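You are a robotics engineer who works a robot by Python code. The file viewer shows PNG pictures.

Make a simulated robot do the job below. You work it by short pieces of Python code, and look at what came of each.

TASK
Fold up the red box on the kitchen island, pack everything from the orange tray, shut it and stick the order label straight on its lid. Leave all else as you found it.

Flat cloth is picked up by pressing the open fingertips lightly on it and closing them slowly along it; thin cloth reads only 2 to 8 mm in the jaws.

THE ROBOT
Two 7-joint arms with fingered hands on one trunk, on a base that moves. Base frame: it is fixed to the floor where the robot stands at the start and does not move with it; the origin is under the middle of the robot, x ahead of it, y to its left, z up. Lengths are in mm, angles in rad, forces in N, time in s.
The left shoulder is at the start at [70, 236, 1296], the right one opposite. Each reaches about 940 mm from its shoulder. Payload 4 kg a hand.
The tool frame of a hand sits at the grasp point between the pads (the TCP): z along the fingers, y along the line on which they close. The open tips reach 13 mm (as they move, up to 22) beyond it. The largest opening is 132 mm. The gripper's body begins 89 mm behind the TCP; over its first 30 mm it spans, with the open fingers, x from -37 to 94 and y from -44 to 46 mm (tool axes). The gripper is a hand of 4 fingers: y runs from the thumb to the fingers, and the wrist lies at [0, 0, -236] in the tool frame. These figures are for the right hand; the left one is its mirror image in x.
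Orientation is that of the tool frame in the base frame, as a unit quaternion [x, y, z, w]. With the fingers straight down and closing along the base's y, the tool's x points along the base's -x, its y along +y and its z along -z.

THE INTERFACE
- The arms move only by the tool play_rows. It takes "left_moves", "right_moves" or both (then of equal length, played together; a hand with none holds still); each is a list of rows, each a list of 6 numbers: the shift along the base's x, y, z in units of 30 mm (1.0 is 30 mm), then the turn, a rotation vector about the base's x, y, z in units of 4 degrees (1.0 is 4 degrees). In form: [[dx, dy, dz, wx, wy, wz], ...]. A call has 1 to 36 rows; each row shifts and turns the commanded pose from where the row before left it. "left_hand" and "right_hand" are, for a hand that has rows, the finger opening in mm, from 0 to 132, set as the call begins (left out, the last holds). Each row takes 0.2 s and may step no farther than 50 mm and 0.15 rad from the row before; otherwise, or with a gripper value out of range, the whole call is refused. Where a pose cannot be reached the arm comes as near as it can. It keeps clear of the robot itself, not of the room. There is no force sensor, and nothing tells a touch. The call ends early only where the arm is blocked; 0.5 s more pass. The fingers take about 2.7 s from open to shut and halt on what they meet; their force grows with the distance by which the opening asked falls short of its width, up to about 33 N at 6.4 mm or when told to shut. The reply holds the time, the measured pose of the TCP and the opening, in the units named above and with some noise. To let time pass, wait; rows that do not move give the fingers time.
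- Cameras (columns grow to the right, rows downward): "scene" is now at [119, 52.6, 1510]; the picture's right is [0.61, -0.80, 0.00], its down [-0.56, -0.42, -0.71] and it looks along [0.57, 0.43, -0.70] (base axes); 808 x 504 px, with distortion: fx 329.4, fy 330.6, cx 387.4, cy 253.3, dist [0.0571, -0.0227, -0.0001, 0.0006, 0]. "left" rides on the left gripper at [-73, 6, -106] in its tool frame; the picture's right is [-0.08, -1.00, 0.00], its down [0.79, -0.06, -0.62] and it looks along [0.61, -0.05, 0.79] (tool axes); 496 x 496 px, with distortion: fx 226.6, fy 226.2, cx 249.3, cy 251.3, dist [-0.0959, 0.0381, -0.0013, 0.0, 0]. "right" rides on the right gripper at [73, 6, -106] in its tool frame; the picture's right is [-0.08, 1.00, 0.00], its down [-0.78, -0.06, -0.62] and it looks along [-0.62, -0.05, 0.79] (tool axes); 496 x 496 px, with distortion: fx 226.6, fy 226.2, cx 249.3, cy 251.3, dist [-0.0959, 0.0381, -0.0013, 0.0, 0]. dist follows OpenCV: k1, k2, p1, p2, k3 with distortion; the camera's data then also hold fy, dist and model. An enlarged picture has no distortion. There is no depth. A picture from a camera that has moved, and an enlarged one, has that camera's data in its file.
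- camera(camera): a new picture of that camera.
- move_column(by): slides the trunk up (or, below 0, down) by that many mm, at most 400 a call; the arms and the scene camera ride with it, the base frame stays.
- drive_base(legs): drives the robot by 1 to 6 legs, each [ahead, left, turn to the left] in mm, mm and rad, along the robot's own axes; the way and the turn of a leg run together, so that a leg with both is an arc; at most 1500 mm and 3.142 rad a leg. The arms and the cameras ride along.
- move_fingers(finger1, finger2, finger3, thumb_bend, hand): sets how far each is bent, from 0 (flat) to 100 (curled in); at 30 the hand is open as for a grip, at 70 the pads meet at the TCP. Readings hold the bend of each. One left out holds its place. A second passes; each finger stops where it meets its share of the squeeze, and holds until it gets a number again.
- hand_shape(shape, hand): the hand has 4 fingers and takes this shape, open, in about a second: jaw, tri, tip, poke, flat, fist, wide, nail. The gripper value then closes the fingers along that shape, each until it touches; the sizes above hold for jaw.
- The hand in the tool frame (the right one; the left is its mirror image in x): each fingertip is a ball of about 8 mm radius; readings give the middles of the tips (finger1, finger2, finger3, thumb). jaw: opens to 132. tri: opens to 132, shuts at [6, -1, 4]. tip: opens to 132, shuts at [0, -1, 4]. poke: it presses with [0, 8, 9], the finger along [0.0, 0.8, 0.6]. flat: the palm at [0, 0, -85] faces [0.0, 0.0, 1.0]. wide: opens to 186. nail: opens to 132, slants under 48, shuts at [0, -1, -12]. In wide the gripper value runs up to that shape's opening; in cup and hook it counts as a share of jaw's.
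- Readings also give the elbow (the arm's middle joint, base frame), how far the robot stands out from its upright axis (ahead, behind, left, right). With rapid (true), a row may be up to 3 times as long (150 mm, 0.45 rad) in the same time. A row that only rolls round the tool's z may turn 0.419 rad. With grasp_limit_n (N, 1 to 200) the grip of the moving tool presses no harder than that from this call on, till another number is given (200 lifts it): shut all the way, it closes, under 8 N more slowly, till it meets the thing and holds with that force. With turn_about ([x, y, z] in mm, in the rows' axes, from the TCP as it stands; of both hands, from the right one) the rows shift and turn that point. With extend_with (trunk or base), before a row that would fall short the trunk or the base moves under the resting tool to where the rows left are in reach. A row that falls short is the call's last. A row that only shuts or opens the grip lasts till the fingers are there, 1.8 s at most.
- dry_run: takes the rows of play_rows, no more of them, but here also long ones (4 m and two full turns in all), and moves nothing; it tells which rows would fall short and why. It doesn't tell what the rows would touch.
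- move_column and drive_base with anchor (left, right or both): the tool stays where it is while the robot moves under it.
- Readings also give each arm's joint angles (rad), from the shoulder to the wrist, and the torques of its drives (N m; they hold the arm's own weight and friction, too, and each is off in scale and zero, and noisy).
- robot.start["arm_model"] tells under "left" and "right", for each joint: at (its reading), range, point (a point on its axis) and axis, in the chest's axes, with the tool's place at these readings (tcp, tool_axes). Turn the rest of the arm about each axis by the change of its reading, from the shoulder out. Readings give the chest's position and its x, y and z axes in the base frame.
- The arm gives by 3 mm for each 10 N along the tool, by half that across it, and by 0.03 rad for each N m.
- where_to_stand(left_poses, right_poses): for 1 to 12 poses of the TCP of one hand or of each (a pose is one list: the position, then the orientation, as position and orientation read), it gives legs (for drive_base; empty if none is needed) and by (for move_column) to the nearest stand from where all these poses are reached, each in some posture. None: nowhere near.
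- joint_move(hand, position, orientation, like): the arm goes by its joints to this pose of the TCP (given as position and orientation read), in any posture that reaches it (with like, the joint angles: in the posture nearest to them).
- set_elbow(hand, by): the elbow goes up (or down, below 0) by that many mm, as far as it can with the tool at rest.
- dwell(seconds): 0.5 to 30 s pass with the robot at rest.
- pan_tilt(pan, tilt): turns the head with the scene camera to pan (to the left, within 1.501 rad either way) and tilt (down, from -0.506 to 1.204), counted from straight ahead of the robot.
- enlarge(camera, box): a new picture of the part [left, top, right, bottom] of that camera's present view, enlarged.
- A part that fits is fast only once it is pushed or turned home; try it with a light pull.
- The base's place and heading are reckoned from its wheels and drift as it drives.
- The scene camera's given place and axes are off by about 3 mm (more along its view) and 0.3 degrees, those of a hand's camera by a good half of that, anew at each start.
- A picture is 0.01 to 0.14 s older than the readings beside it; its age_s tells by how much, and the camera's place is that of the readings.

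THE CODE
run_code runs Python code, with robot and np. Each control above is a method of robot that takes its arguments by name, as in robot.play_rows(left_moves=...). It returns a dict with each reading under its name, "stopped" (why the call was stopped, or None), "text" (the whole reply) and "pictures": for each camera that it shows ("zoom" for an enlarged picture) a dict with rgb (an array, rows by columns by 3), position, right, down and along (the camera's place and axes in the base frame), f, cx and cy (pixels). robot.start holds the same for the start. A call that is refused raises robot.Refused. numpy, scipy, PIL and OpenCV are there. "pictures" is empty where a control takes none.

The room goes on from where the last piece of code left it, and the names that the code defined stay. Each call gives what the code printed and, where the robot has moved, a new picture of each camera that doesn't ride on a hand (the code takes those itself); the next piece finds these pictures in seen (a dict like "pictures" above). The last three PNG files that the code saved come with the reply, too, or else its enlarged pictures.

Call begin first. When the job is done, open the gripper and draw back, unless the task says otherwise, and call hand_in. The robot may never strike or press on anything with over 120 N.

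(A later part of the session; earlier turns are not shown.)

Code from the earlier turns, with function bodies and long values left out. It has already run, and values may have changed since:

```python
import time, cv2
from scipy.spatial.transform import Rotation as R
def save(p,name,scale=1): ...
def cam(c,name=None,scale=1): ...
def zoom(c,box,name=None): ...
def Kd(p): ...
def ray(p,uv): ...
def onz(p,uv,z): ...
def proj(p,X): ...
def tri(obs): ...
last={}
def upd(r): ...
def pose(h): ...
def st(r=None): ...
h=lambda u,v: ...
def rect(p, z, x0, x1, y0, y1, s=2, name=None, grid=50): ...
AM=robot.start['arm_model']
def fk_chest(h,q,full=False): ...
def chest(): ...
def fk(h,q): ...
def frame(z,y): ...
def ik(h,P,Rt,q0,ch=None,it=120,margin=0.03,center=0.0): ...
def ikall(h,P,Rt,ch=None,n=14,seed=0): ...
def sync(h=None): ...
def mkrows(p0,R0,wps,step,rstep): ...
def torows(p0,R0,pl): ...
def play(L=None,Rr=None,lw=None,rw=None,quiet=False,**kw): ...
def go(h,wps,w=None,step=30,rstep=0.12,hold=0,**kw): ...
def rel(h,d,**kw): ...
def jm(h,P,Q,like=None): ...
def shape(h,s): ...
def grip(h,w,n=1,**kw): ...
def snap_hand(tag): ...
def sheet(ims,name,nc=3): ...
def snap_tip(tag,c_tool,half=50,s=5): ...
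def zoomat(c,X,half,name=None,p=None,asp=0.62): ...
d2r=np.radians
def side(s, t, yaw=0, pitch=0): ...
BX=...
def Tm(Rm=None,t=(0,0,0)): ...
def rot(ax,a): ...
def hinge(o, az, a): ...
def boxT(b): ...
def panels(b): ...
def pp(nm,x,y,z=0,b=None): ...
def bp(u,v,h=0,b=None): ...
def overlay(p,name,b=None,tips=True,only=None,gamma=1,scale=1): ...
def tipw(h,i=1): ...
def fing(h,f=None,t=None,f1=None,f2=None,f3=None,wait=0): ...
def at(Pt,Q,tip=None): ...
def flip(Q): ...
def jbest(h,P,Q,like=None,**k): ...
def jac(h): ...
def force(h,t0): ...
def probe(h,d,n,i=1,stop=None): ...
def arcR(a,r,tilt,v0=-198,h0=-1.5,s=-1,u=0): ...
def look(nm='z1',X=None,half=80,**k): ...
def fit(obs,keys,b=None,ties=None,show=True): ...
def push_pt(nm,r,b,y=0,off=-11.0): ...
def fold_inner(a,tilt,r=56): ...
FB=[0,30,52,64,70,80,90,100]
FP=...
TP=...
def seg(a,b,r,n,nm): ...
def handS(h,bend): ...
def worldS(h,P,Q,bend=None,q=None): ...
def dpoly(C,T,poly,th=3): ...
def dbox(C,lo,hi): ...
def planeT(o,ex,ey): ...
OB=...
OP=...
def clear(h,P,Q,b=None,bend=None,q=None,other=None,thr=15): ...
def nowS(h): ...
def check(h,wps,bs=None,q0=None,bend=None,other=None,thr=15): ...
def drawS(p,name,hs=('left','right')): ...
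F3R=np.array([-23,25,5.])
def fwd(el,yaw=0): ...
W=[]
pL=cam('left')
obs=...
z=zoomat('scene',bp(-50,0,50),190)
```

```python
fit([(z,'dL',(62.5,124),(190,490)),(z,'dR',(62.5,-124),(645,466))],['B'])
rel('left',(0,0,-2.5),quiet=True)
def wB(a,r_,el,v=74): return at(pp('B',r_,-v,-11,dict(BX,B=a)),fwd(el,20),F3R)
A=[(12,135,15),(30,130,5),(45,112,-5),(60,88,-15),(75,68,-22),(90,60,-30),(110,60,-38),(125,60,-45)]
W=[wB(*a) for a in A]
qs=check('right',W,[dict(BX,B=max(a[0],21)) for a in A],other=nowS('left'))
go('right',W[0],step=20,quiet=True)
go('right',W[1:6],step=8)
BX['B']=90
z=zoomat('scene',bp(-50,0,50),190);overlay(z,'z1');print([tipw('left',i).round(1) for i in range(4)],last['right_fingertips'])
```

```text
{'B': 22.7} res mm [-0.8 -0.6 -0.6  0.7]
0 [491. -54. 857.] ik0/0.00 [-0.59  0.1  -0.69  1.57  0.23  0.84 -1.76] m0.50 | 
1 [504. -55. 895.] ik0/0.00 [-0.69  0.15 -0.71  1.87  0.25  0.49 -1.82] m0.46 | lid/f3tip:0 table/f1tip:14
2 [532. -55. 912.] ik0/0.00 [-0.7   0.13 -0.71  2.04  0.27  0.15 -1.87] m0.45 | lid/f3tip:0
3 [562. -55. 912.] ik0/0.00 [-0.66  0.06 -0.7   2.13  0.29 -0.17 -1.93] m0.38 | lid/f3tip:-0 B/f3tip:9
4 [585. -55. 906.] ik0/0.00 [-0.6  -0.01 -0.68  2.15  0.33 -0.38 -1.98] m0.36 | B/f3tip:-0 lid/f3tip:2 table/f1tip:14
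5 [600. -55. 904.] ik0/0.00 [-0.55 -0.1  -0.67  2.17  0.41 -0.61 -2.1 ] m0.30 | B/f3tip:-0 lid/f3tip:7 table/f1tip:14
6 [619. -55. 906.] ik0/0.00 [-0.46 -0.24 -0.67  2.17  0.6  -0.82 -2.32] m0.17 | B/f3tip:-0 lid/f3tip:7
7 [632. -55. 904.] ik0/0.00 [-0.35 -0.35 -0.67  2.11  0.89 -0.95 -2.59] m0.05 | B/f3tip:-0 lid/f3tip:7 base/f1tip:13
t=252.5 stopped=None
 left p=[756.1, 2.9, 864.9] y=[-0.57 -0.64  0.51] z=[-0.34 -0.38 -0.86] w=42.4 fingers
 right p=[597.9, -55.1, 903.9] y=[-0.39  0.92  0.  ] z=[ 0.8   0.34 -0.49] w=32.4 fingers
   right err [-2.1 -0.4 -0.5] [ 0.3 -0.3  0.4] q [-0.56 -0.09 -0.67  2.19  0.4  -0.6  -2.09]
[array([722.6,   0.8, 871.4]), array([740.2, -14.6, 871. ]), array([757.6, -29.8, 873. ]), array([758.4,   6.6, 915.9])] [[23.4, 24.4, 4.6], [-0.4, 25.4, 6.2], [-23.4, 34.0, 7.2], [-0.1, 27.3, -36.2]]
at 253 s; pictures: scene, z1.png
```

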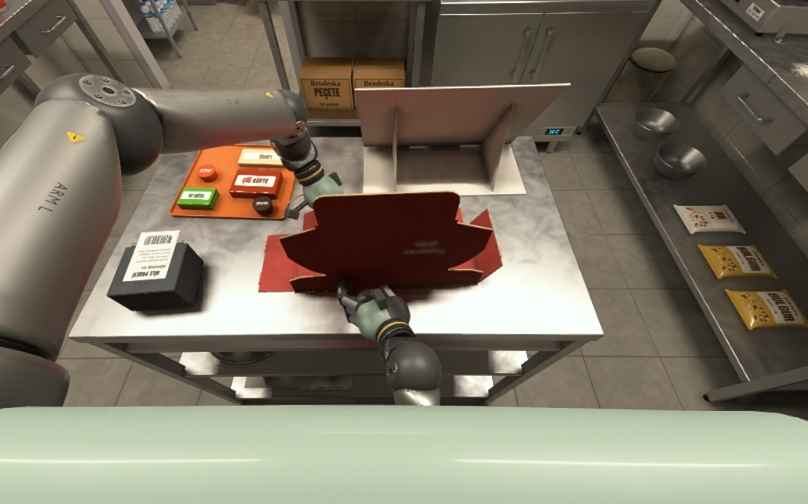

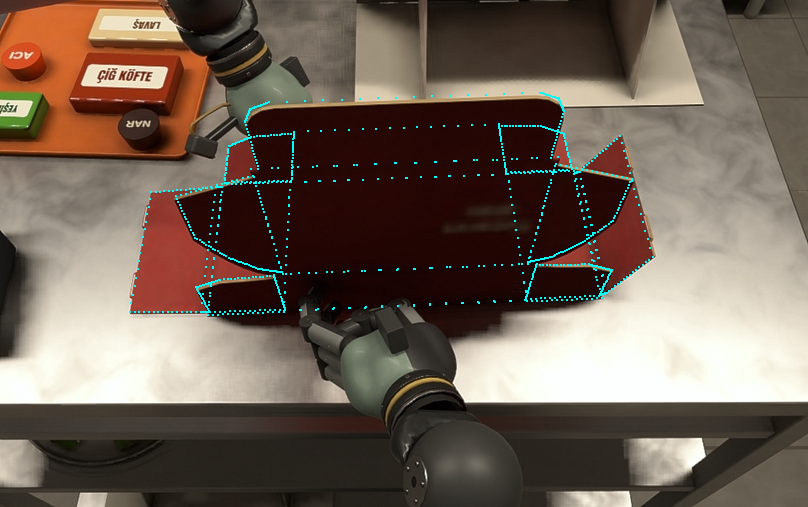

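```python
def wB2(a,r_,el,yaw,v=74): return at(pp('B',r_,-v,-11,dict(BX,B=a)),fwd(el,yaw),np.array([-23,32,7.]))
W2=[wB2(100,61,-34,24,v=80),wB2(110,61,-38,28,v=80),wB2(118,61,-42,30,v=80),wB2(126,61,-45,30,v=80)]
check('right',W2,[dict(BX,B=a) for a in(100,110,118,126)],other=nowS('left'))
print(clear('left',*pose('left'),dict(BX,B=128),q=last['left_joint angles'],thr=30))
go('right',W2[:2],step=6)
BX['B']=110
z=zoomat('scene',bp(0,0,120),190);overlay(z,'z1',gamma=0.7);print([tipw('left',i).round(1) for i in range(4)],last['right_fingertips'])
```

```text
0 [613. -56. 908.] ik0/0.00 [-0.48 -0.11 -0.63  2.2   0.38 -0.8  -2.11] m0.29 | B/f3tip:3 lid/f3tip:8
1 [625. -56. 909.] ik0/0.00 [-0.4  -0.13 -0.58  2.19  0.31 -0.97 -2.1 ] m0.27 | B/f3tip:3 lid/f3tip:8
2 [634. -56. 908.] ik0/0.00 [-0.32 -0.15 -0.58  2.17  0.35 -1.09 -2.14] m0.26 | B/f2tip:2 lid/f3tip:8
3 [642. -56. 905.] ik0/0.00 [-0.24 -0.13 -0.62  2.14  0.49 -1.17 -2.19] m0.27 | B/f2tip:1 lid/f3tip:9 base/f1tip:14
base/f2tip:1 table/f2tip:4 eFL/thp:10 F/f3tip:10 F/thp:11 table/thp:13 L/thp:15 base/thm:16 dL/cam:17
t=254.5 stopped=None
 left p=[756.2, 3.0, 864.9] y=[-0.57 -0.64  0.51] z=[-0.34 -0.38 -0.86] w=42.6 fingers
 right p=[622.6, -54.5, 910.7] y=[-0.51  0.86 -0.  ] z=[ 0.67  0.4  -0.62] w=32.5 fingers
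   right err [-2.9  1.7  2.1] [-0.1  0.2  0.3] q [-0.38 -0.08 -0.62  2.21  0.34 -0.98 -2.06]
[array([722.7,   0.8, 871.4]), array([740.4, -14.5, 871. ]), array([757.8, -29.7, 873. ]), array([758.4,   6.7, 915.9])] [[23.4, 24.4, 4.6], [-0.4, 25.4, 6.2], [-23.3, 31.8, 4.9], [-0.1, 27.3, -36.2]]
at 254 s; pictures: scene, z1.png
```

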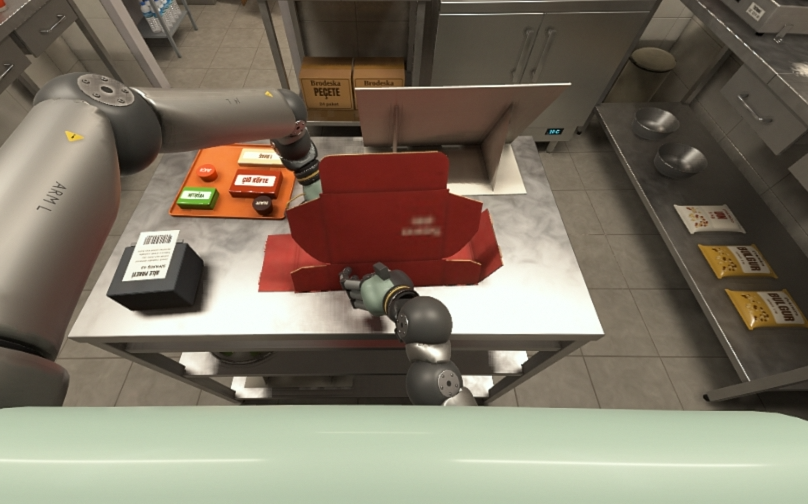

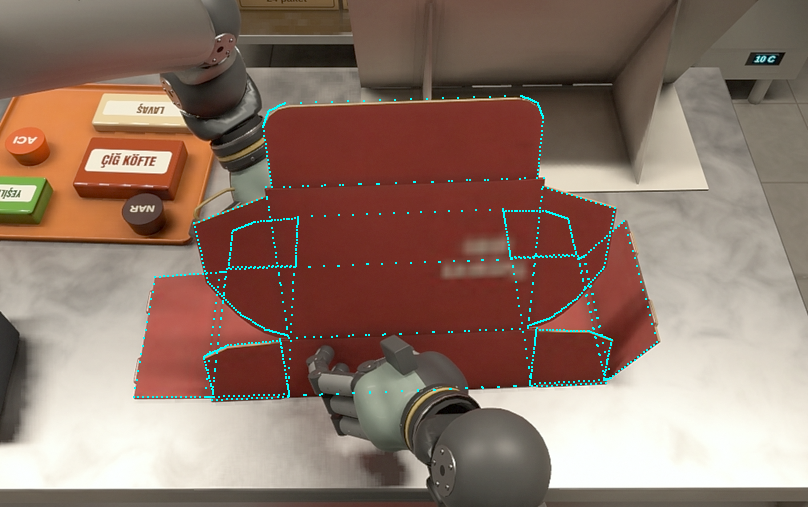

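```python
go('right',W2[2:],step=6)
BX['B']=126
z_held=zoomat('scene',bp(0,0,120),190);overlay(z_held,'z0',gamma=0.7)
go('right',[W2[1],wB2(90,61,-30,24,v=80),wB2(65,70,-20,22,v=80)],step=10)
BX['B']=90
z=zoomat('scene',bp(0,0,120),190);overlay(z,'z1',gamma=0.7)
```

```text
t=255.7 stopped=None
 left p=[756.1, 2.9, 864.9] y=[-0.57 -0.64  0.51] z=[-0.34 -0.38 -0.86] w=42.4 fingers
 right p=[638.7, -54.4, 907.2] y=[-0.54  0.84  0.  ] z=[ 0.59  0.39 -0.71] w=32.3 fingers
   right err [-3.   1.9  1.8] [ 0.2 -0.   0.3] q [-0.23 -0.08 -0.64  2.16  0.46 -1.18 -2.11]
t=257.9 stopped=None
 left p=[756.2, 3.0, 864.8] y=[-0.57 -0.64  0.51] z=[-0.34 -0.38 -0.86] w=43.0 fingers
 right p=[575.2, -54.1, 902.1] y=[-0.42  0.91  0.  ] z=[ 0.85  0.39 -0.34] w=32.8 fingers
   right err [-1.   1.9  0.1] [0.1 0.  0.1] q [-0.61  0.07 -0.68  2.16  0.29 -0.33 -1.92]
at 258 s; pictures: scene, z0.png, z1.png
```

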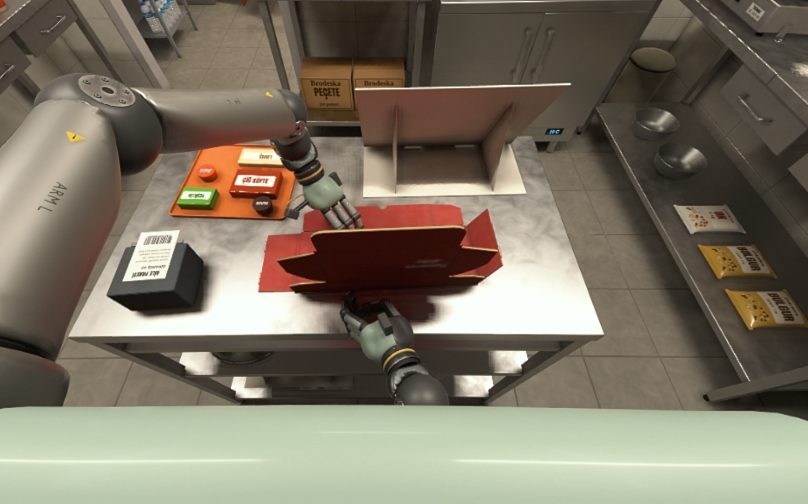

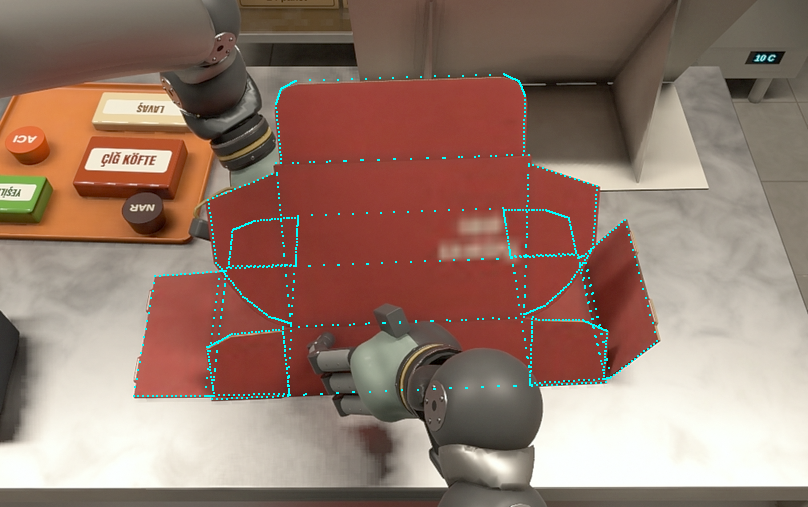

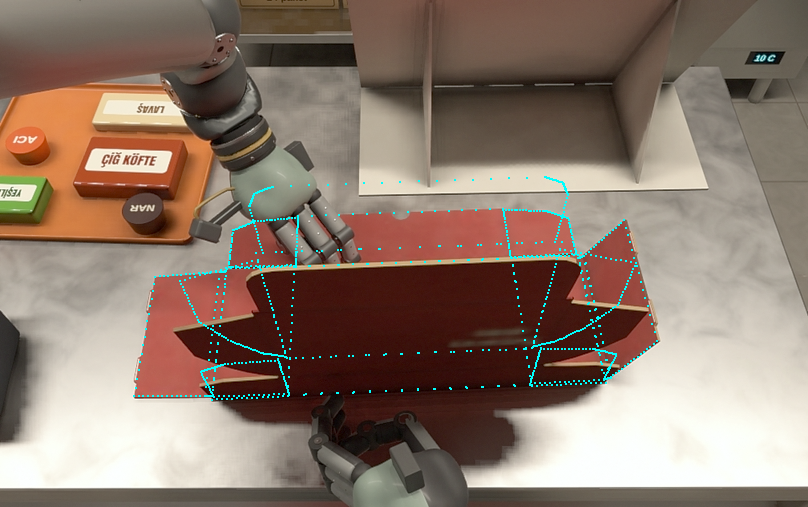

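```python
fit([(z,'dL',(62.5,124),(174,329)),(z,'dR',(62.5,-124),(648,309)),(z,'tuck',(68,0),(413,256)),(z,'B',(72.8,119.7),(546,364)),(z,'B',(72.8,-119.7),(277,376))],['B','lid'])
print(clear('right',*pose('right'),thr=30))
rel('right',(-40,0,10),quiet=True)
z=zoomat('scene',bp(0,0,120),190);overlay(z,'z1',gamma=0.7)
zz=zoomat('scene',pp('lid',90,60),45,'z2')
```

```text
{'B': 76.9, 'lid': 3.0} res mm [ 0.2 -1.  -1.3 -0.2  0.6  0.8 -2.3  0.8  0.1  0.1]
table/f1tip:11 B/f3tip:13 lid/f3tip:14 table/f1m:16
at 259 s; pictures: scene, z1.png, z2.png
```

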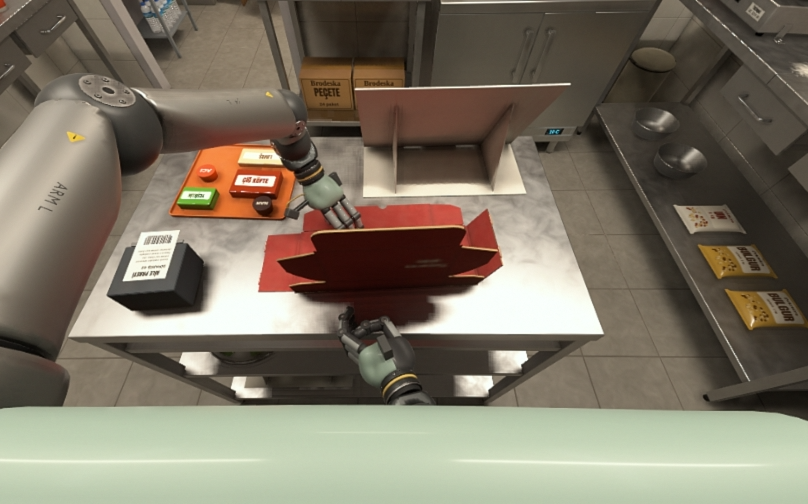

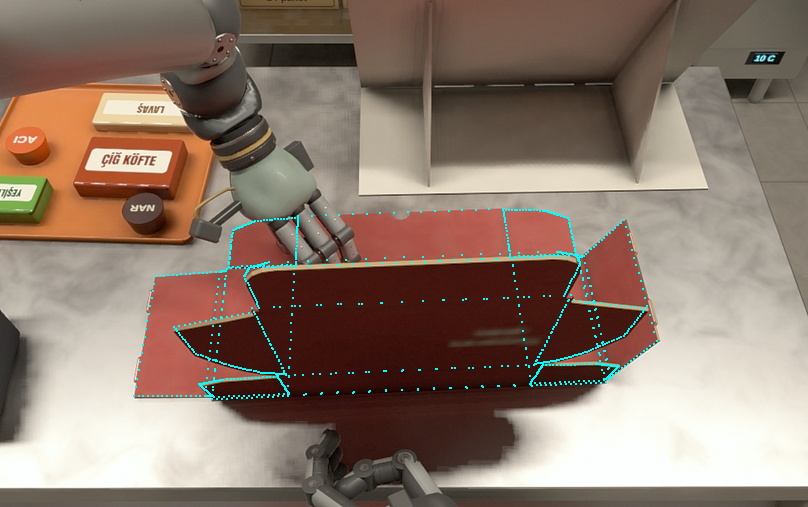

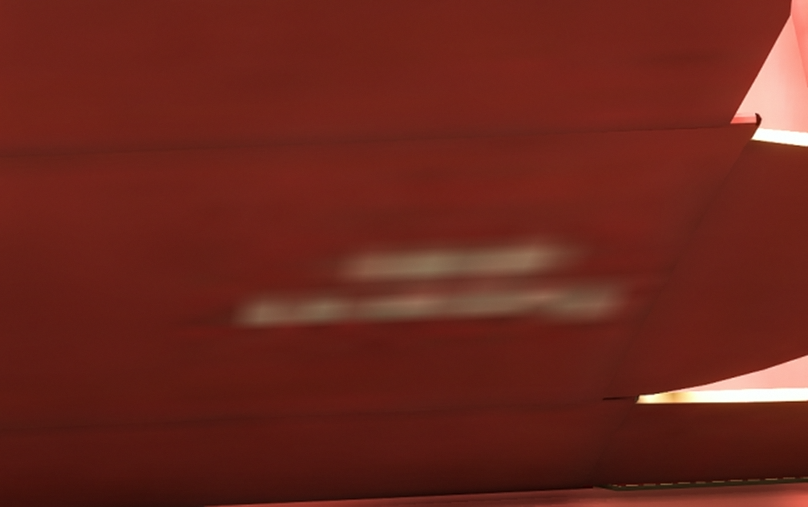

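```python
go('right',[wB2(70,66,-22,22,v=80),wB2(90,61,-30,24,v=80)]+W2,step=8,quiet=True)
upd(robot.dwell(seconds=20))
BX['B']=126
z_held=zoomat('scene',bp(0,0,120),190);overlay(z_held,'z0',gamma=0.7)
go('right',[W2[1],wB2(90,61,-30,24,v=80),wB2(65,70,-20,22,v=80)],step=6,quiet=True)
BX['B']=76.9
z=zoomat('scene',bp(0,0,120),190);overlay(z,'z1',gamma=0.7)
```

```text
at 286 s; pictures: scene, z0.png, z1.png
```

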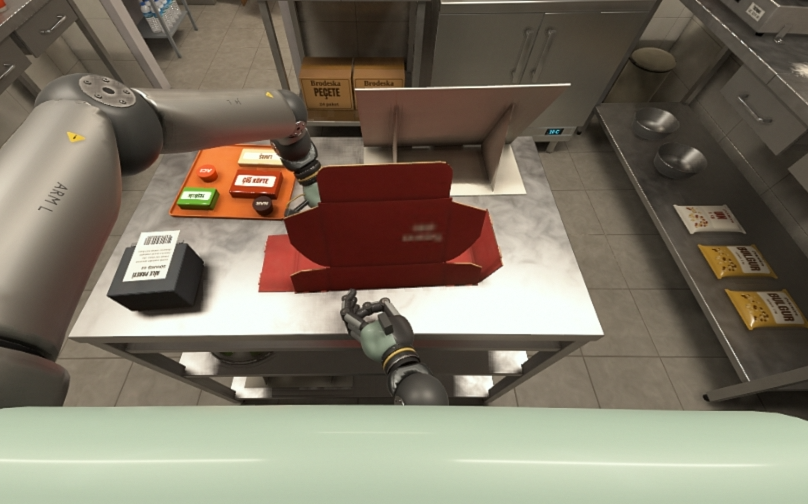

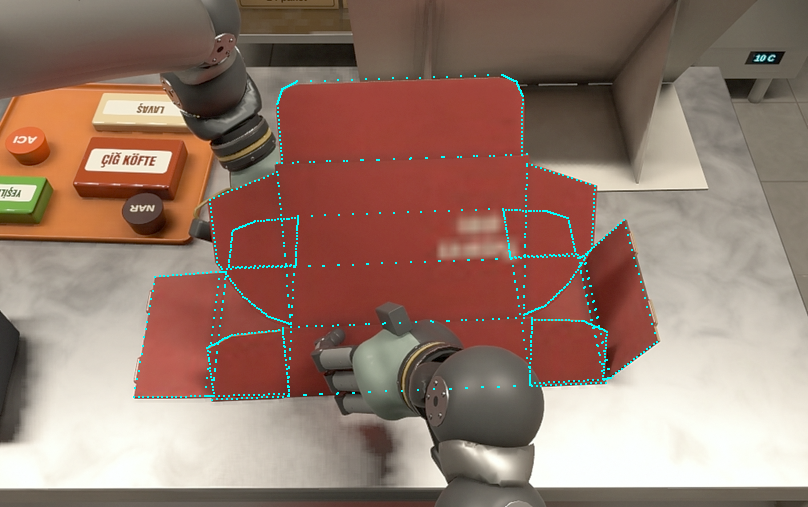

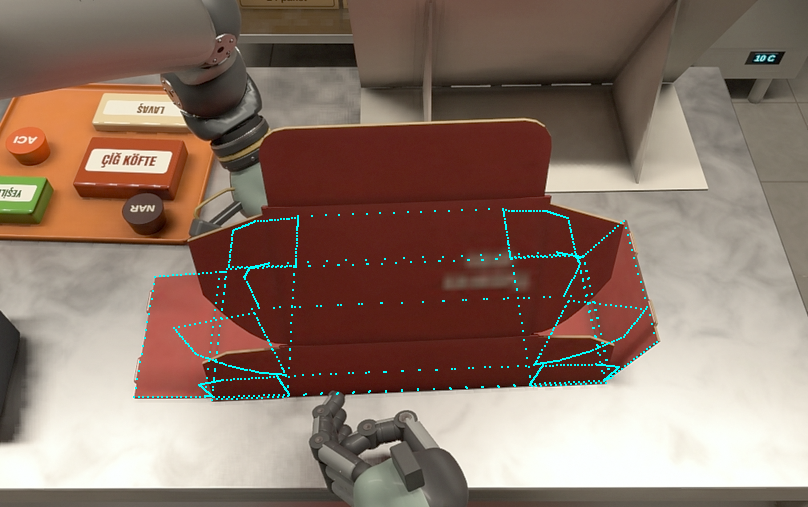

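```python
obsB=lambda z,a,b,c,d,e:[(z,'dL',(62.5,124),a),(z,'dR',(62.5,-124),b),(z,'tuck',(68,0),c),(z,'B',(72.8,119.7),d),(z,'B',(72.8,-119.7),e)]
fit(obsB(z,(188,240),(623,221),(407,121),(538,333),(279,344)),['B','lid'])
upd(robot.dwell(seconds=25))
z=zoomat('scene',bp(0,0,120),190);overlay(z,'z1',gamma=0.7)
```

```text
{'B': 104.2, 'lid': -1.0} res mm [ 0.8 -0.6 -1.   1.8 -1.4 -0.2 -0.3  0.2  0.3 -0.2]
at 311 s; pictures: scene, z1.png
```

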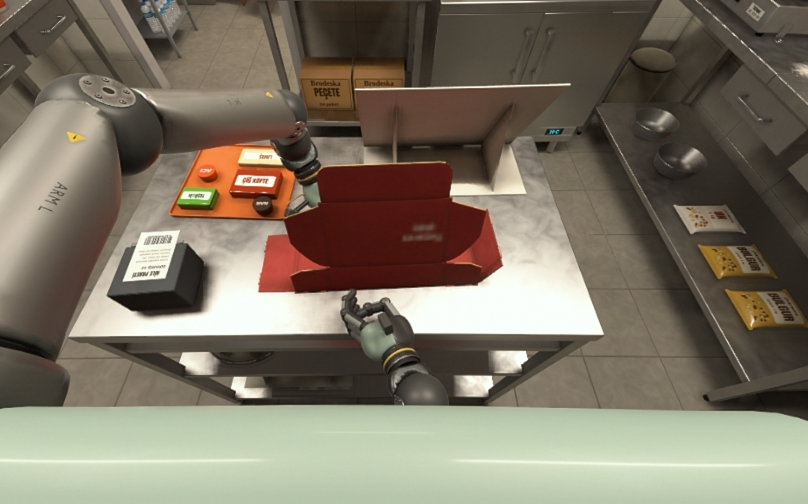

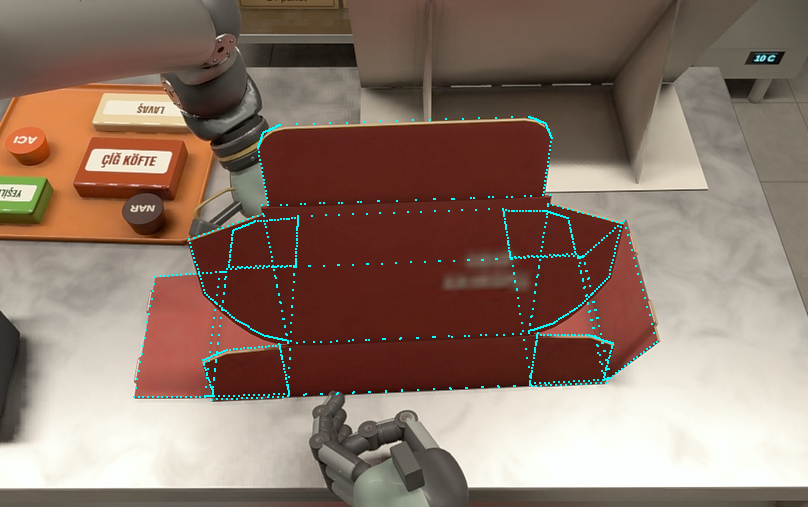

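```python
def ori(az,lean,roll):
    # hand body lies toward azimuth az (deg, from tip), lean from vertical; roll 0: fingers on the lower side, 180: on the upper side
    a=d2r(az);t=d2r(lean);e=np.array([np.cos(a),np.sin(a),0])
    return frame(-e*np.sin(t)+[0,0,-np.cos(t)],e*np.cos(t)+[0,0,-np.sin(t)])*R.from_euler('z',roll,degrees=True)
def tipof(h,bend,i=1):
    T=TP if i==3 else FP;m=1 if h=='right' else -1
    return np.array([m*(23,0,-23,0)[i],np.interp(bend[i],FB,T[:,4]),np.interp(bend[i],FB,T[:,5])])
def search(h,tips,bs,bend,i=1,azs=range(0,360,15),leans=range(0,81,10),rolls=range(0,360,30),daz=None,other=None,skip=None,top=8,cap=25,nik=40,extra=None):
    S=handS(h,bend);t0=tipof(h,bend,i);C0=np.array([s[0] for s in S])-t0;r=np.array([s[1] for s in S]);n=[s[2] for s in S]
    nm=['f1','f2','f3','th'][i];skip=skip or (nm+'tip',nm+'d');keep=np.array([x not in skip for x in n]);C0=C0[keep];r=r[keep]
    G=[(a,l,ro) for a in azs for l in leans for ro in rolls if l>0 or a==list(azs)[0]]
    M=np.array([ori(*g).as_matrix() for g in G]);best=np.full(len(G),1e9);alive=np.arange(len(G))
    for k,(Pt,b) in enumerate(zip(tips,bs)):
        Mz=R.from_euler('z',daz[k] if daz is not None else 0,degrees=True).as_matrix()
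        C=(np.einsum('gij,sj->gsi',Mz@M[alive],C0)+Pt).reshape(-1,3);d=np.full(len(C),1e9)
        for _,(T,poly) in {**panels(b),**OP}.items():
            L=(C-T[:3,3])@T[:3,2];m=np.abs(L)<70
            if m.any():d[m]=np.minimum(d[m],dpoly(C[m],T,poly))
        for lo,hi in OB.values(): d=np.minimum(d,dbox(C,lo,hi))
        if other is not None:
            from scipy.spatial import cKDTree
            for rr in np.unique(other[1].round(-1)):
                mm=other[1].round(-1)==rr;d=np.minimum(d,cKDTree(other[0][mm]).query(C)[0]-other[1][mm].max())
        best[alive]=np.minimum(best[alive],(d.reshape(len(alive),-1)-r).min(1));alive=alive[best[alive]>-5]
        if not len(alive):print('none at',k);return []
    order=sorted(alive,key=lambda g:-min(best[g],cap)+1e-3*np.random.rand());out=[];rg=np.array(AM[h]['range'])
    for g in order[:nik]:
        Qs=[R.from_euler('z',daz[k] if daz is not None else 0,degrees=True)*ori(*G[g]) for k in range(len(tips))]
        ws=[at(p_,Q,t0) for p_,Q in zip(tips,Qs)]
        o=ikall(h,*ws[len(ws)//2],n=5)
        if not o:continue
        mg=9
        for w in(ws[0],ws[-1]):
            q,ep,er=ik(h,*w,o[0][1]);mg=min(mg,o[0][0],np.minimum(q-rg[:,0],rg[:,1]-q).min() if ep<1 and er<.01 else -1)
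        if mg>0:out.append((G[g],round(best[g],1),round(mg,2),o[0][1].round(2),ws))
    out.sort(key=lambda a:-(min(a[1],cap)+25*min(a[2],0.35)))
    for o in out[:top]:print(o[:4])
    return out
PT=[100,55,100,100]
def earpath(nm,angs,wall,r=56,hh=46):
    tips=[];bs=[]
    for a in angs:
        b=dict(BX);b[nm]=a;b[nm[1]]=wall(a)
        poly=panels(b)[nm][1];sg=np.sign(poly[2][1]);tips.append(pp(nm,r,sg*hh,-11,b));b[nm]=max(a,BX[nm]);bs.append(b)
    return tips,bs
wallB=lambda a:104 if a<8 else min(104,90+np.degrees(np.arcsin(min(1,1.8/(74*np.sin(d2r(a)))))))
angs=[-12,0,15,30,45,60,75,90,102,114]
tips,bs=earpath('eBR',angs,wallB);print(np.round(tips))
t=time.time();res=search('right',tips,bs,PT,azs=range(165,301,15),daz=[0,0,5,10,15,20,25,30,35,40],other=nowS('left'));print(time.time()-t)
```

```text
[[ 616. -272.  911.]
 [ 627. -275.  909.]
 [ 635. -275.  907.]
 [ 647. -271.  907.]
 [ 660. -263.  907.]
 [ 670. -253.  907.]
 [ 677. -240.  906.]
 [ 681. -226.  906.]
 [ 681. -214.  906.]
 [ 679. -202.  906.]]
((225, 50, 30), np.float64(-0.0), np.float64(0.21), array([ 0.32,  0.9 , -0.44,  1.95, -1.03, -0.1 , -1.76]))
((240, 40, 30), np.float64(2.5), np.float64(0.03), array([ 0.62,  0.81, -0.62,  1.79, -1.33, -0.07, -1.85]))
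((225, 60, 0), np.float64(-2.1), np.float64(0.21), array([ 0.18,  1.  , -0.47,  1.99, -0.74,  0.07, -2.35]))
((225, 70, 0), np.float64(-3.7), np.float64(0.27), array([ 0.19,  1.11, -0.67,  1.94, -0.42,  0.29, -2.37]))
((270, 30, 90), np.float64(2.2), np.float64(0.03), array([ 1.13,  0.69, -1.2 ,  1.44, -1.43,  0.15, -1.25]))
((225, 30, 60), np.float64(2.1), np.float64(0.03), array([ 0.63,  0.75, -0.6 ,  1.86, -1.44, -0.35, -1.01]))
((300, 30, 120), np.float64(2.0), np.float64(0.03), array([ 1.43,  0.45, -1.72,  1.13, -1.44,  0.49, -1.26]))
((240, 30, 60), np.float64(1.4), np.float64(0.03), array([ 0.78,  0.76, -0.77,  1.74, -1.42, -0.17, -1.24]))
6.51347017288208
at 311 s; pictures: none, as the robot has not moved
```

```python
check('right',res[0][4],bs,q0=res[0][3],bend=PT,thr=10)
for PTx in([100,40,100,100],[100,30,100,100]):
  for dz in ([0,0,5,10,15,20,25,30,35,40],[0,0,8,18,30,40,50,60,68,75]):
    print(PTx,dz[-1]);res=search('right',tips,bs,PTx,azs=range(150,301,15),daz=dz,other=nowS('left'),top=4)
```

```text
0 [ 638. -273.  936.] ik0/0.00 [-0.11  1.05 -0.26  2.29 -0.7  -0.39 -1.55] m0.22 | 
1 [ 650. -276.  934.] ik0/0.00 [-0.07  1.03 -0.27  2.25 -0.72 -0.38 -1.56] m0.26 | eBR/f2tip:-0 R2/f1m:8
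2 [ 657. -274.  932.] ik0/0.00 [ 0.    1.02 -0.3   2.19 -0.78 -0.29 -1.6 ] m0.32 | eBR/f2tip:-0 R2/f1p:1 dR/f3tip:7
3 [ 669. -268.  932.] ik0/0.00 [ 0.11  0.99 -0.35  2.11 -0.86 -0.21 -1.65] m0.40 | eBR/f2tip:0 R2/f1p:2
4 [ 681. -259.  932.] ik0/0.00 [ 0.22  0.95 -0.4   2.03 -0.94 -0.15 -1.7 ] m0.48 | eBR/f2tip:-0 R2/f1p:6
5 [ 691. -246.  932.] ik0/0.00 [ 0.32  0.9  -0.45  1.95 -1.02 -0.1  -1.76] m0.45 | eBR/f2tip:-0
6 [ 697. -232.  931.] ik0/0.00 [ 0.41  0.85 -0.5   1.87 -1.09 -0.06 -1.82] m0.38 | eBR/f2tip:-0 dR/plate:3
7 [ 700. -216.  931.] ik0/0.00 [ 0.49  0.8  -0.55  1.81 -1.14 -0.02 -1.88] m0.32 | dR/plate:-0 eBR/f2tip:-0
8 [ 700. -202.  931.] ik0/0.00 [ 0.56  0.76 -0.6   1.75 -1.2   0.01 -1.93] m0.27 | eBR/f2tip:-0 dR/plate:4
9 [ 696. -189.  931.] ik0/0.00 [ 0.62  0.72 -0.64  1.69 -1.25  0.05 -1.99] m0.22 | eBR/f2tip:-0 dR/plate:5
[100, 40, 100, 100] 40
((225, 60, 30), np.float64(8.0), np.float64(0.25), array([ 0.25,  0.92, -0.41,  1.91, -0.88,  0.07, -1.84]))
((240, 60, 30), np.float64(5.4), np.float64(0.17), array([ 0.54,  0.92, -0.65,  1.72, -1.01,  0.3 , -1.99]))
((225, 70, 30), np.float64(1.4), np.float64(0.3), array([ 0.14,  0.94, -0.39,  1.86, -0.71,  0.26, -1.92]))
((225, 80, 0), np.float64(-0.5), np.float64(0.3), array([ 0.62,  1.24, -1.34,  1.91,  0.09,  0.46, -2.23]))
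[100, 40, 100, 100] 75
((210, 60, 30), np.float64(7.8), np.float64(0.14), array([ 0.44,  1.01, -0.66,  1.86, -0.79,  0.19, -1.82]))
((195, 60, 30), np.float64(8.9), np.float64(0.07), array([ 0.11,  0.92, -0.33,  2.02, -0.76, -0.1 , -1.75]))
((225, 60, 30), np.float64(8.1), np.float64(0.03), array([ 0.58,  0.86, -0.64,  1.63, -1.15,  0.34, -2.09]))
((180, 70, 30), np.float64(5.1), np.float64(0.1), array([-0.22,  0.86, -0.23,  2.14, -0.35, -0.18, -1.87]))
[100, 30, 100, 100] 40
((225, 70, 30), np.float64(8.6), np.float64(0.29), array([ 0.18,  0.94, -0.38,  1.86, -0.74,  0.25, -1.89]))
((240, 70, 30), np.float64(4.8), np.float64(0.43), array([ 0.83,  1.09, -1.22,  1.7 , -0.5 ,  0.6 , -1.83]))
((210, 80, 30), np.float64(5.4), np.float64(0.26), array([ 0.94,  1.26, -1.81,  1.98,  0.44,  0.19, -1.59]))
((210, 40, 60), np.float64(4.7), np.float64(0.24), array([ 0.56,  0.93, -0.65,  1.94, -1.05, -0.32, -0.91]))
[100, 30, 100, 100] 75
((210, 70, 30), np.float64(12.3), np.float64(0.17), array([ 0.77,  1.17, -1.24,  1.83, -0.29,  0.44, -1.7 ]))
((195, 70, 30), np.float64(14.0), np.float64(0.09), array([ 0.01,  0.93, -0.29,  1.99, -0.59,  0.08, -1.83]))
((180, 70, 30), np.float64(12.5), np.float64(0.07), array([-0.19,  0.88, -0.21,  2.14, -0.39, -0.19, -1.83]))
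((225, 70, 30), np.float64(5.8), np.float64(0.29), array([ 0.91,  1.04, -1.27,  1.63, -0.58,  0.69, -1.89]))
at 311 s; pictures: none, as the robot has not moved
```

```python
PT=[100,30,100,100]
def mk(h,tips,g,daz,bend,i=1): return [at(p_,R.from_euler('z',dz,degrees=True)*ori(*g),tipof(h,bend,i)) for p_,dz in zip(tips,daz)]
dz=[0,0,8,18,28,38,47,55,62,68]
WE=mk('right',tips,(212,70,30),dz,PT)
pre=(WE[0][0]+[-40,-20,20],WE[0][1])
via=(np.array([530,-220,960.]),fwd(-20,25))
qs=check('right',[via,pre]+WE,[BX,BX]+bs,bend=PT,thr=12)
go('right',via,quiet=True)
fing('right',f1=100,f2=30,f3=100,wait=1.5)
go('right',[pre,WE[0]],step=20)
z=zoomat('scene',bp(-50,-150,40),110);overlay(z,'z1',gamma=0.7)
```

```text
0 [ 530. -220.  960.] ik5/0.01 [ 0.73  0.96 -2.38  2.48  1.44 -0.34 -1.34] m0.03 | 
1 [ 610. -314.  993.] ik0/0.00 [ 1.42  1.51 -2.52  2.43  0.63 -0.23 -1.77] m0.05 | 
2 [ 650. -294.  973.] ik0/0.00 [ 1.42  1.29 -2.51  2.32  0.73 -0.32 -1.68] m0.05 | eBR/f2tip:11
3 [ 662. -297.  971.] ik0/0.00 [ 1.43  1.28 -2.5   2.29  0.71 -0.32 -1.64] m0.07 | eBR/f2tip:-0
4 [ 672. -292.  969.] ik0/0.00 [ 1.52  1.29 -2.5   2.21  0.55 -0.15 -1.56] m0.06 | eBR/f2tip:-0
5 [ 687. -281.  969.] ik0/0.00 [ 1.59  1.25 -2.48  2.09  0.42  0.05 -1.49] m0.08 | eBR/f2tip:0 R2/f2p:11
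6 [ 700. -267.  969.] ik0/0.00 [ 1.62  1.17 -2.46  1.96  0.36  0.24 -1.44] m0.10 | eBR/f2tip:-0
7 [ 710. -249.  968.] ik0/0.00 [ 1.63  1.06 -2.44  1.83  0.33  0.43 -1.41] m0.12 | eBR/f2tip:-0
8 [ 716. -230.  968.] ik0/0.00 [ 1.62  0.96 -2.42  1.71  0.32  0.59 -1.39] m0.15 | eBR/f2tip:-0
9 [ 718. -210.  968.] ik0/0.00 [ 1.6   0.86 -2.4   1.61  0.32  0.72 -1.38] m0.17 | eBR/f2tip:-0
10 [ 717. -194.  968.] ik0/0.00 [ 1.59  0.78 -2.38  1.52  0.32  0.84 -1.38] m0.18 | eBR/f2tip:-0
11 [ 712. -179.  968.] ik0/0.00 [ 1.57  0.71 -2.37  1.45  0.32  0.93 -1.39] m0.19 | eBR/f2tip:-0
right bend [100.0, 30.0, 100.0, 100.0] [[22.8, -22.3, -44.8], [0.0, 73.4, 5.1], [-22.8, -22.5, -44.3], [-0.1, 25.7, -40.0]]
t=321.6 stopped=None
 left p=[755.8, 2.5, 864.9] y=[-0.57 -0.64  0.51] z=[-0.34 -0.38 -0.86] w=42.8 fingers
 right p=[648.9, -294.8, 973.5] y=[-0.52  0.27 -0.81] z=[ 0.8   0.5  -0.34] w=38.0 fingers
   right err [-1.6 -0.7  0.1] [ 0.1 -0.1  0.1] q [ 1.06  1.39 -2.08  2.34  0.6  -0.3  -1.71]
at 322 s; pictures: scene, z1.png
```

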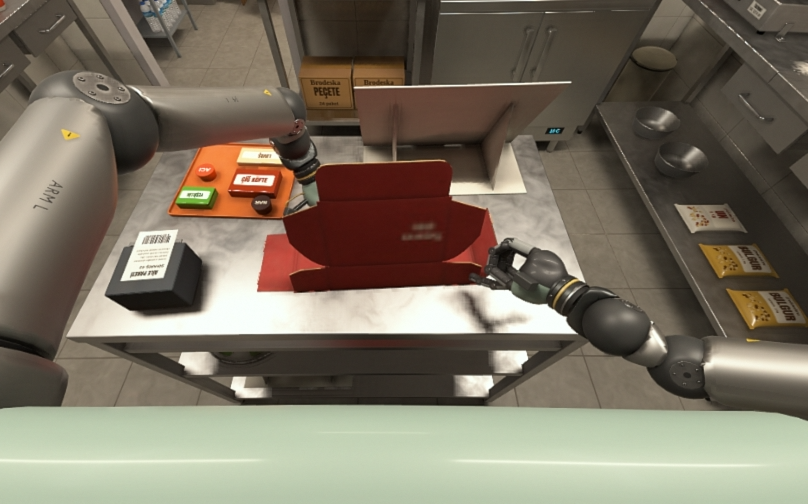

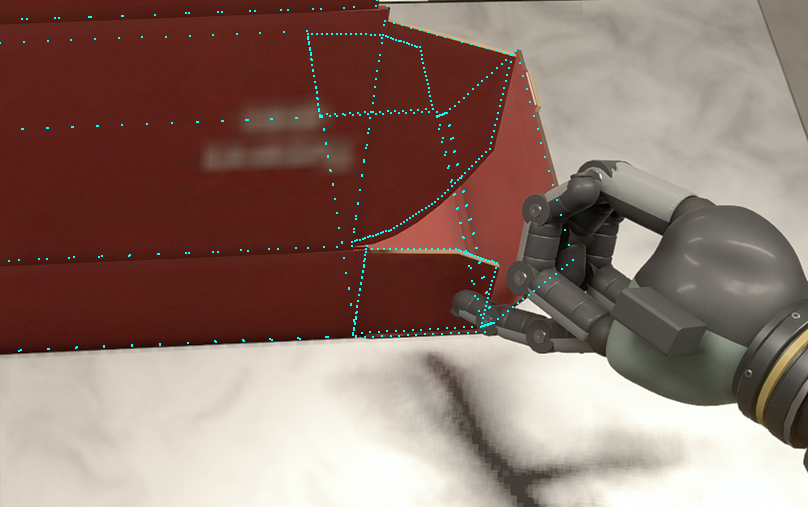

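```python
go('right',WE[1:6],step=6)
BX.update(eBR=60,B=92)
z=zoomat('scene',bp(-50,-100,60),150);overlay(z,'z1',gamma=0.7);pR=cam('right');overlay(pR,'r1',scale=2,gamma=0.7);print(last['right_fingertips'])
```

```text
t=325.3 stopped=None
 left p=[758.8, 1.7, 863.9] y=[-0.58 -0.64  0.51] z=[-0.33 -0.38 -0.86] w=41.8 fingers
 right p=[708.1, -250.8, 970.3] y=[-0.58 -0.11 -0.81] z=[ 0.31  0.89 -0.34] w=37.9 fingers
   right err [-2.2 -1.5  1.8] [0.1 0.7 0.2] q [ 1.34  1.19 -1.98  1.87  0.04  0.45 -1.54]
[[22.8, -22.3, -44.8], [0.3, 71.3, 6.0], [-22.8, -22.5, -44.3], [-0.1, 25.7, -40.0]]
at 325 s; pictures: scene, z1.png, r1.png
```

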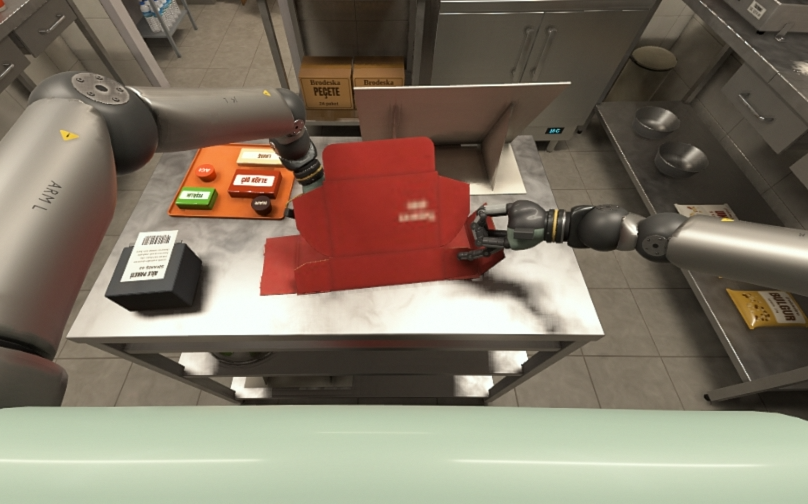

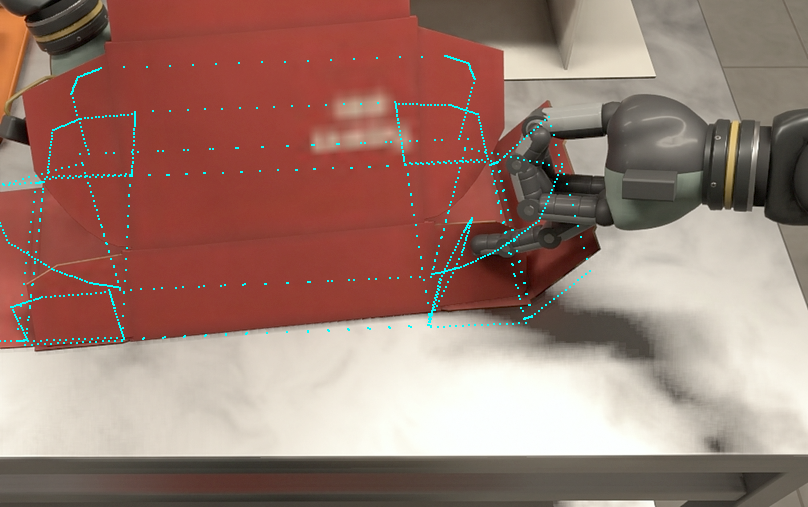

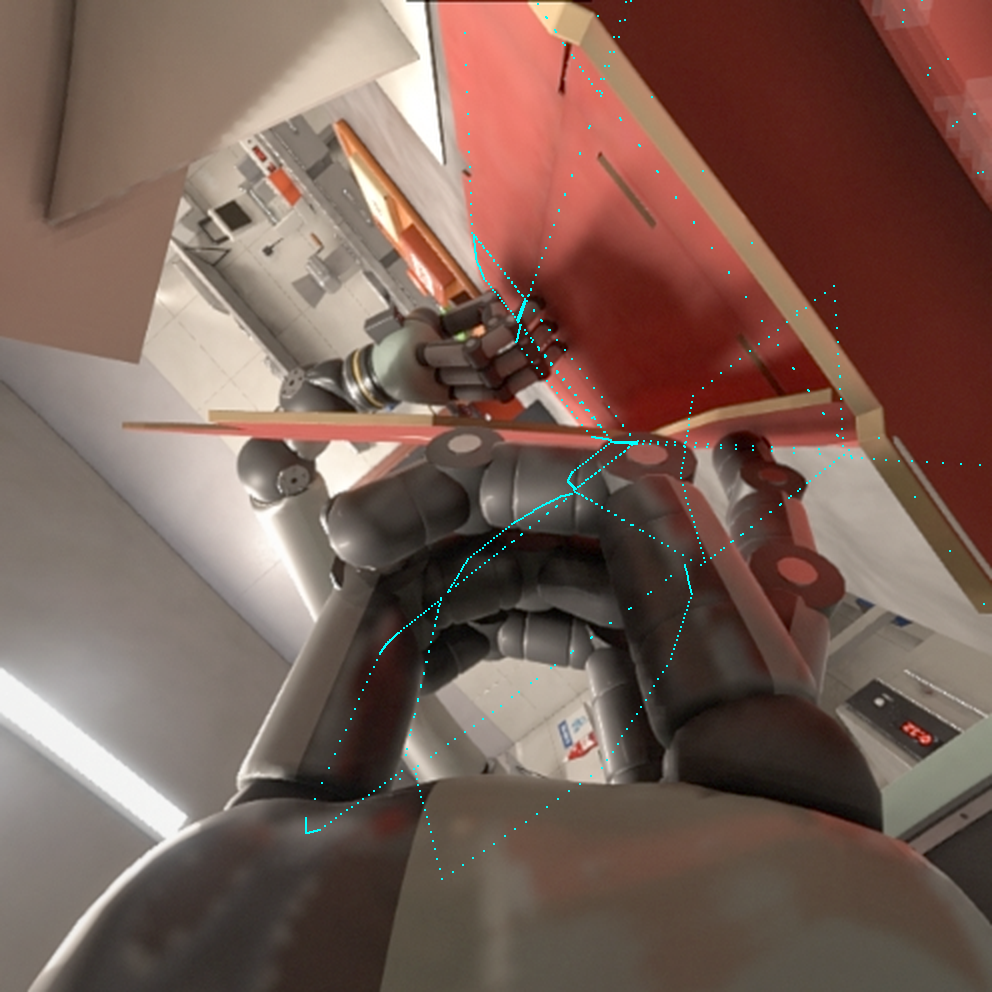

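```python
go('right',WE[4::-1]+[pre],step=15,quiet=True)
BX.update(eBR=0,B=106)
z=zoomat('scene',bp(0,0,100),190);overlay(z,'z1',gamma=0.7)
```

```text
at 328 s; pictures: scene, z1.png
```

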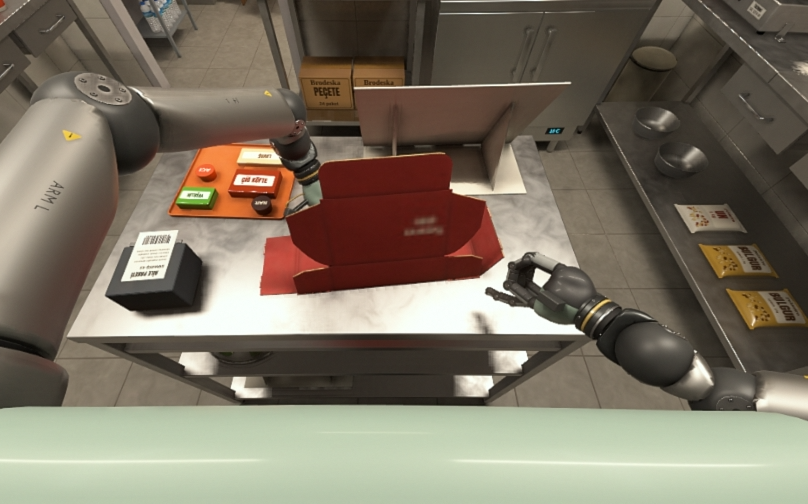

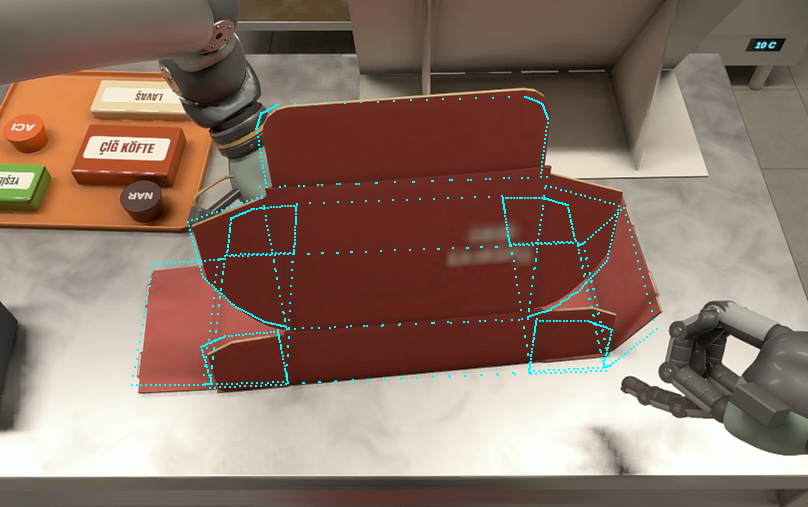

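```python
fit(obsB(z,(190,226),(622,190),(408,92),(539,309),(279,335))+[(z,'L2',(70,72.8),(139,391)),(z,'L2',(70,-72.8),(153,271)),(z,'R2',(70,-72.8),(661,310)),(z,'L',(74.6,79.8),(217,391))],['x','y','yaw','B','lid'])
print(pp('eFR',49,67.5),pp('F',72.8,-119.7))
tips=[];bs=[]
for a in (115,107,95,80,65,52):
    b=dict(BX,B=a,lid=0);tips.append(pp('tuck',22,88,9,b));bs.append(dict(b,B=min(a,107)))
print(np.round(tips))
res=search('right',tips,bs,PT,azs=range(225,331,15),other=nowS('left'),top=8,cap=12,nik=60)
```

```text
{'x': 704.1, 'y': -97.8, 'yaw': 5.7, 'B': 101.5, 'lid': 5.1} res mm [ 1.9 -0.2 -1.5  1.  -1.9  0.9  2.5  1.   4.5 -1.6 -1.2  0.6 -1.7 -0.6 -2.6  0.3 -0.  -0.3]
[ 866.802 -250.932  863.3  ] [ 867.167 -201.648  863.3  ]
[[ 749. -182. 1083.]
 [ 717. -185. 1097.]
 [ 666. -190. 1109.]
 [ 602. -197. 1109.]
 [ 539. -203. 1092.]
 [ 490. -208. 1065.]]
((300, 70, 60), np.float64(9.9), np.float64(0.34), array([ 1.59,  0.79, -1.63,  1.61, -0.86,  1.13, -1.37]))
((300, 60, 90), np.float64(9.4), np.float64(0.35), array([ 1.74,  0.74, -1.85,  1.59, -0.81,  1.07, -0.87]))
((285, 80, 120), np.float64(8.2), np.float64(0.54), array([ 1.28,  0.98, -1.58,  1.66, -0.49,  1.04, -0.2 ]))
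((285, 70, 90), np.float64(7.6), np.float64(0.43), array([ 1.44,  0.97, -1.56,  1.73, -0.67,  0.92, -0.68]))
((300, 60, 60), np.float64(7.1), np.float64(0.39), array([ 1.96,  0.74, -2.11,  1.72, -0.41,  1.1 , -1.08]))
((285, 80, 60), np.float64(7.0), np.float64(0.4), array([ 1.41,  1.02, -1.58,  1.77, -0.41,  1.01, -1.04]))
((300, 70, 30), np.float64(6.8), np.float64(0.37), array([ 1.61,  0.88, -1.59,  1.74, -0.81,  1.11, -1.79]))
((285, 60, 120), np.float64(6.6), np.float64(0.4), array([ 1.46,  0.97, -1.54,  1.74, -0.88,  0.8 , -0.28]))
at 328 s; pictures: none, as the robot has not moved
```

```python
BX.update(B=106,lid=0)
g=(290,70,60)
WP=mk('right',tips,g,[0]*6,PT)
out=(WP[0][0]+[-10,-90,10],WP[0][1]);mid=(np.array([660,-380,1090.]),WP[0][1])
qs=check('right',[mid,out]+WP,[BX,BX]+bs,bend=PT,thr=25,other=nowS('left'))
rel('right',(0,-20,70),quiet=True)
go('right',[mid,out,WP[0]],step=25)
z=zoomat('scene',bp(0,0,130),190);overlay(z,'z1',gamma=0.7)
```

```text
0 [ 660. -380. 1090.] ik0/0.00 [ 1.79  0.92 -2.15  1.24 -1.43  1.47 -2.3 ] m0.04 | 
1 [ 796. -242. 1130.] ik0/0.00 [ 1.72  0.42 -2.13  0.73 -1.2   1.68 -1.97] m0.27 | 
2 [ 806. -152. 1120.] ik0/0.00 [ 1.62  0.26 -1.92  0.6  -1.32  1.52 -1.99] m0.14 | 
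3 [ 774. -156. 1134.] ik0/0.00 [ 1.51  0.46 -1.45  0.9  -1.44  1.11 -1.9 ] m0.03 | tuck/f2tip:1 tuck/f2m:7 lid/f2tip:16
4 [ 724. -161. 1146.] ik0/0.00 [ 1.3   0.63 -1.06  1.28 -1.43  0.86 -1.68] m0.03 | tuck/f2tip:1 tuck/f2m:10 lid/f2tip:16
5 [ 659. -167. 1146.] ik0/0.00 [ 1.1   0.78 -0.86  1.64 -1.34  0.78 -1.46] m0.12 | tuck/f2tip:1 tuck/f2m:12 lid/f2tip:16
6 [ 597. -173. 1129.] ik0/0.00 [ 0.9   0.9  -0.74  1.92 -1.24  0.74 -1.35] m0.23 | tuck/f2tip:1 tuck/f2m:14 lid/f2tip:16
7 [ 547. -178. 1101.] ik0/0.00 [ 0.73  1.   -0.69  2.08 -1.14  0.71 -1.33] m0.32 | tuck/f2tip:1 lid/f2tip:16
!! None ['right hand out of reach, approached as far as the arm can: row 2 (row 2: joint 4 at its end (1 is at the shoulder); short by 8.0 mm and 0.0 rad)']
t=329.5 stopped=None
 left p=[756.4, 3.0, 863.3] y=[-0.58 -0.64  0.51] z=[-0.33 -0.38 -0.86] w=41.1 fingers
 right p=[611.1, -326.3, 1032.2] y=[-0.51  0.27 -0.81] z=[ 0.8   0.5  -0.34] w=38.3 fingers
t=334.8 stopped=None
 left p=[756.8, 3.6, 863.1] y=[-0.58 -0.64  0.51] z=[-0.34 -0.38 -0.86] w=41.6 fingers
 right p=[807.9, -151.0, 1119.6] y=[-0.75 -0.46 -0.47] z=[-0.32  0.88 -0.34] w=38.3 fingers
   right err [ 1.8  1.3 -0.1] [-0.1 -0.   0.2] q [ 1.61  0.37 -1.8   0.77 -1.16  1.39 -1.79]
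at 335 s; pictures: scene, z1.png
```

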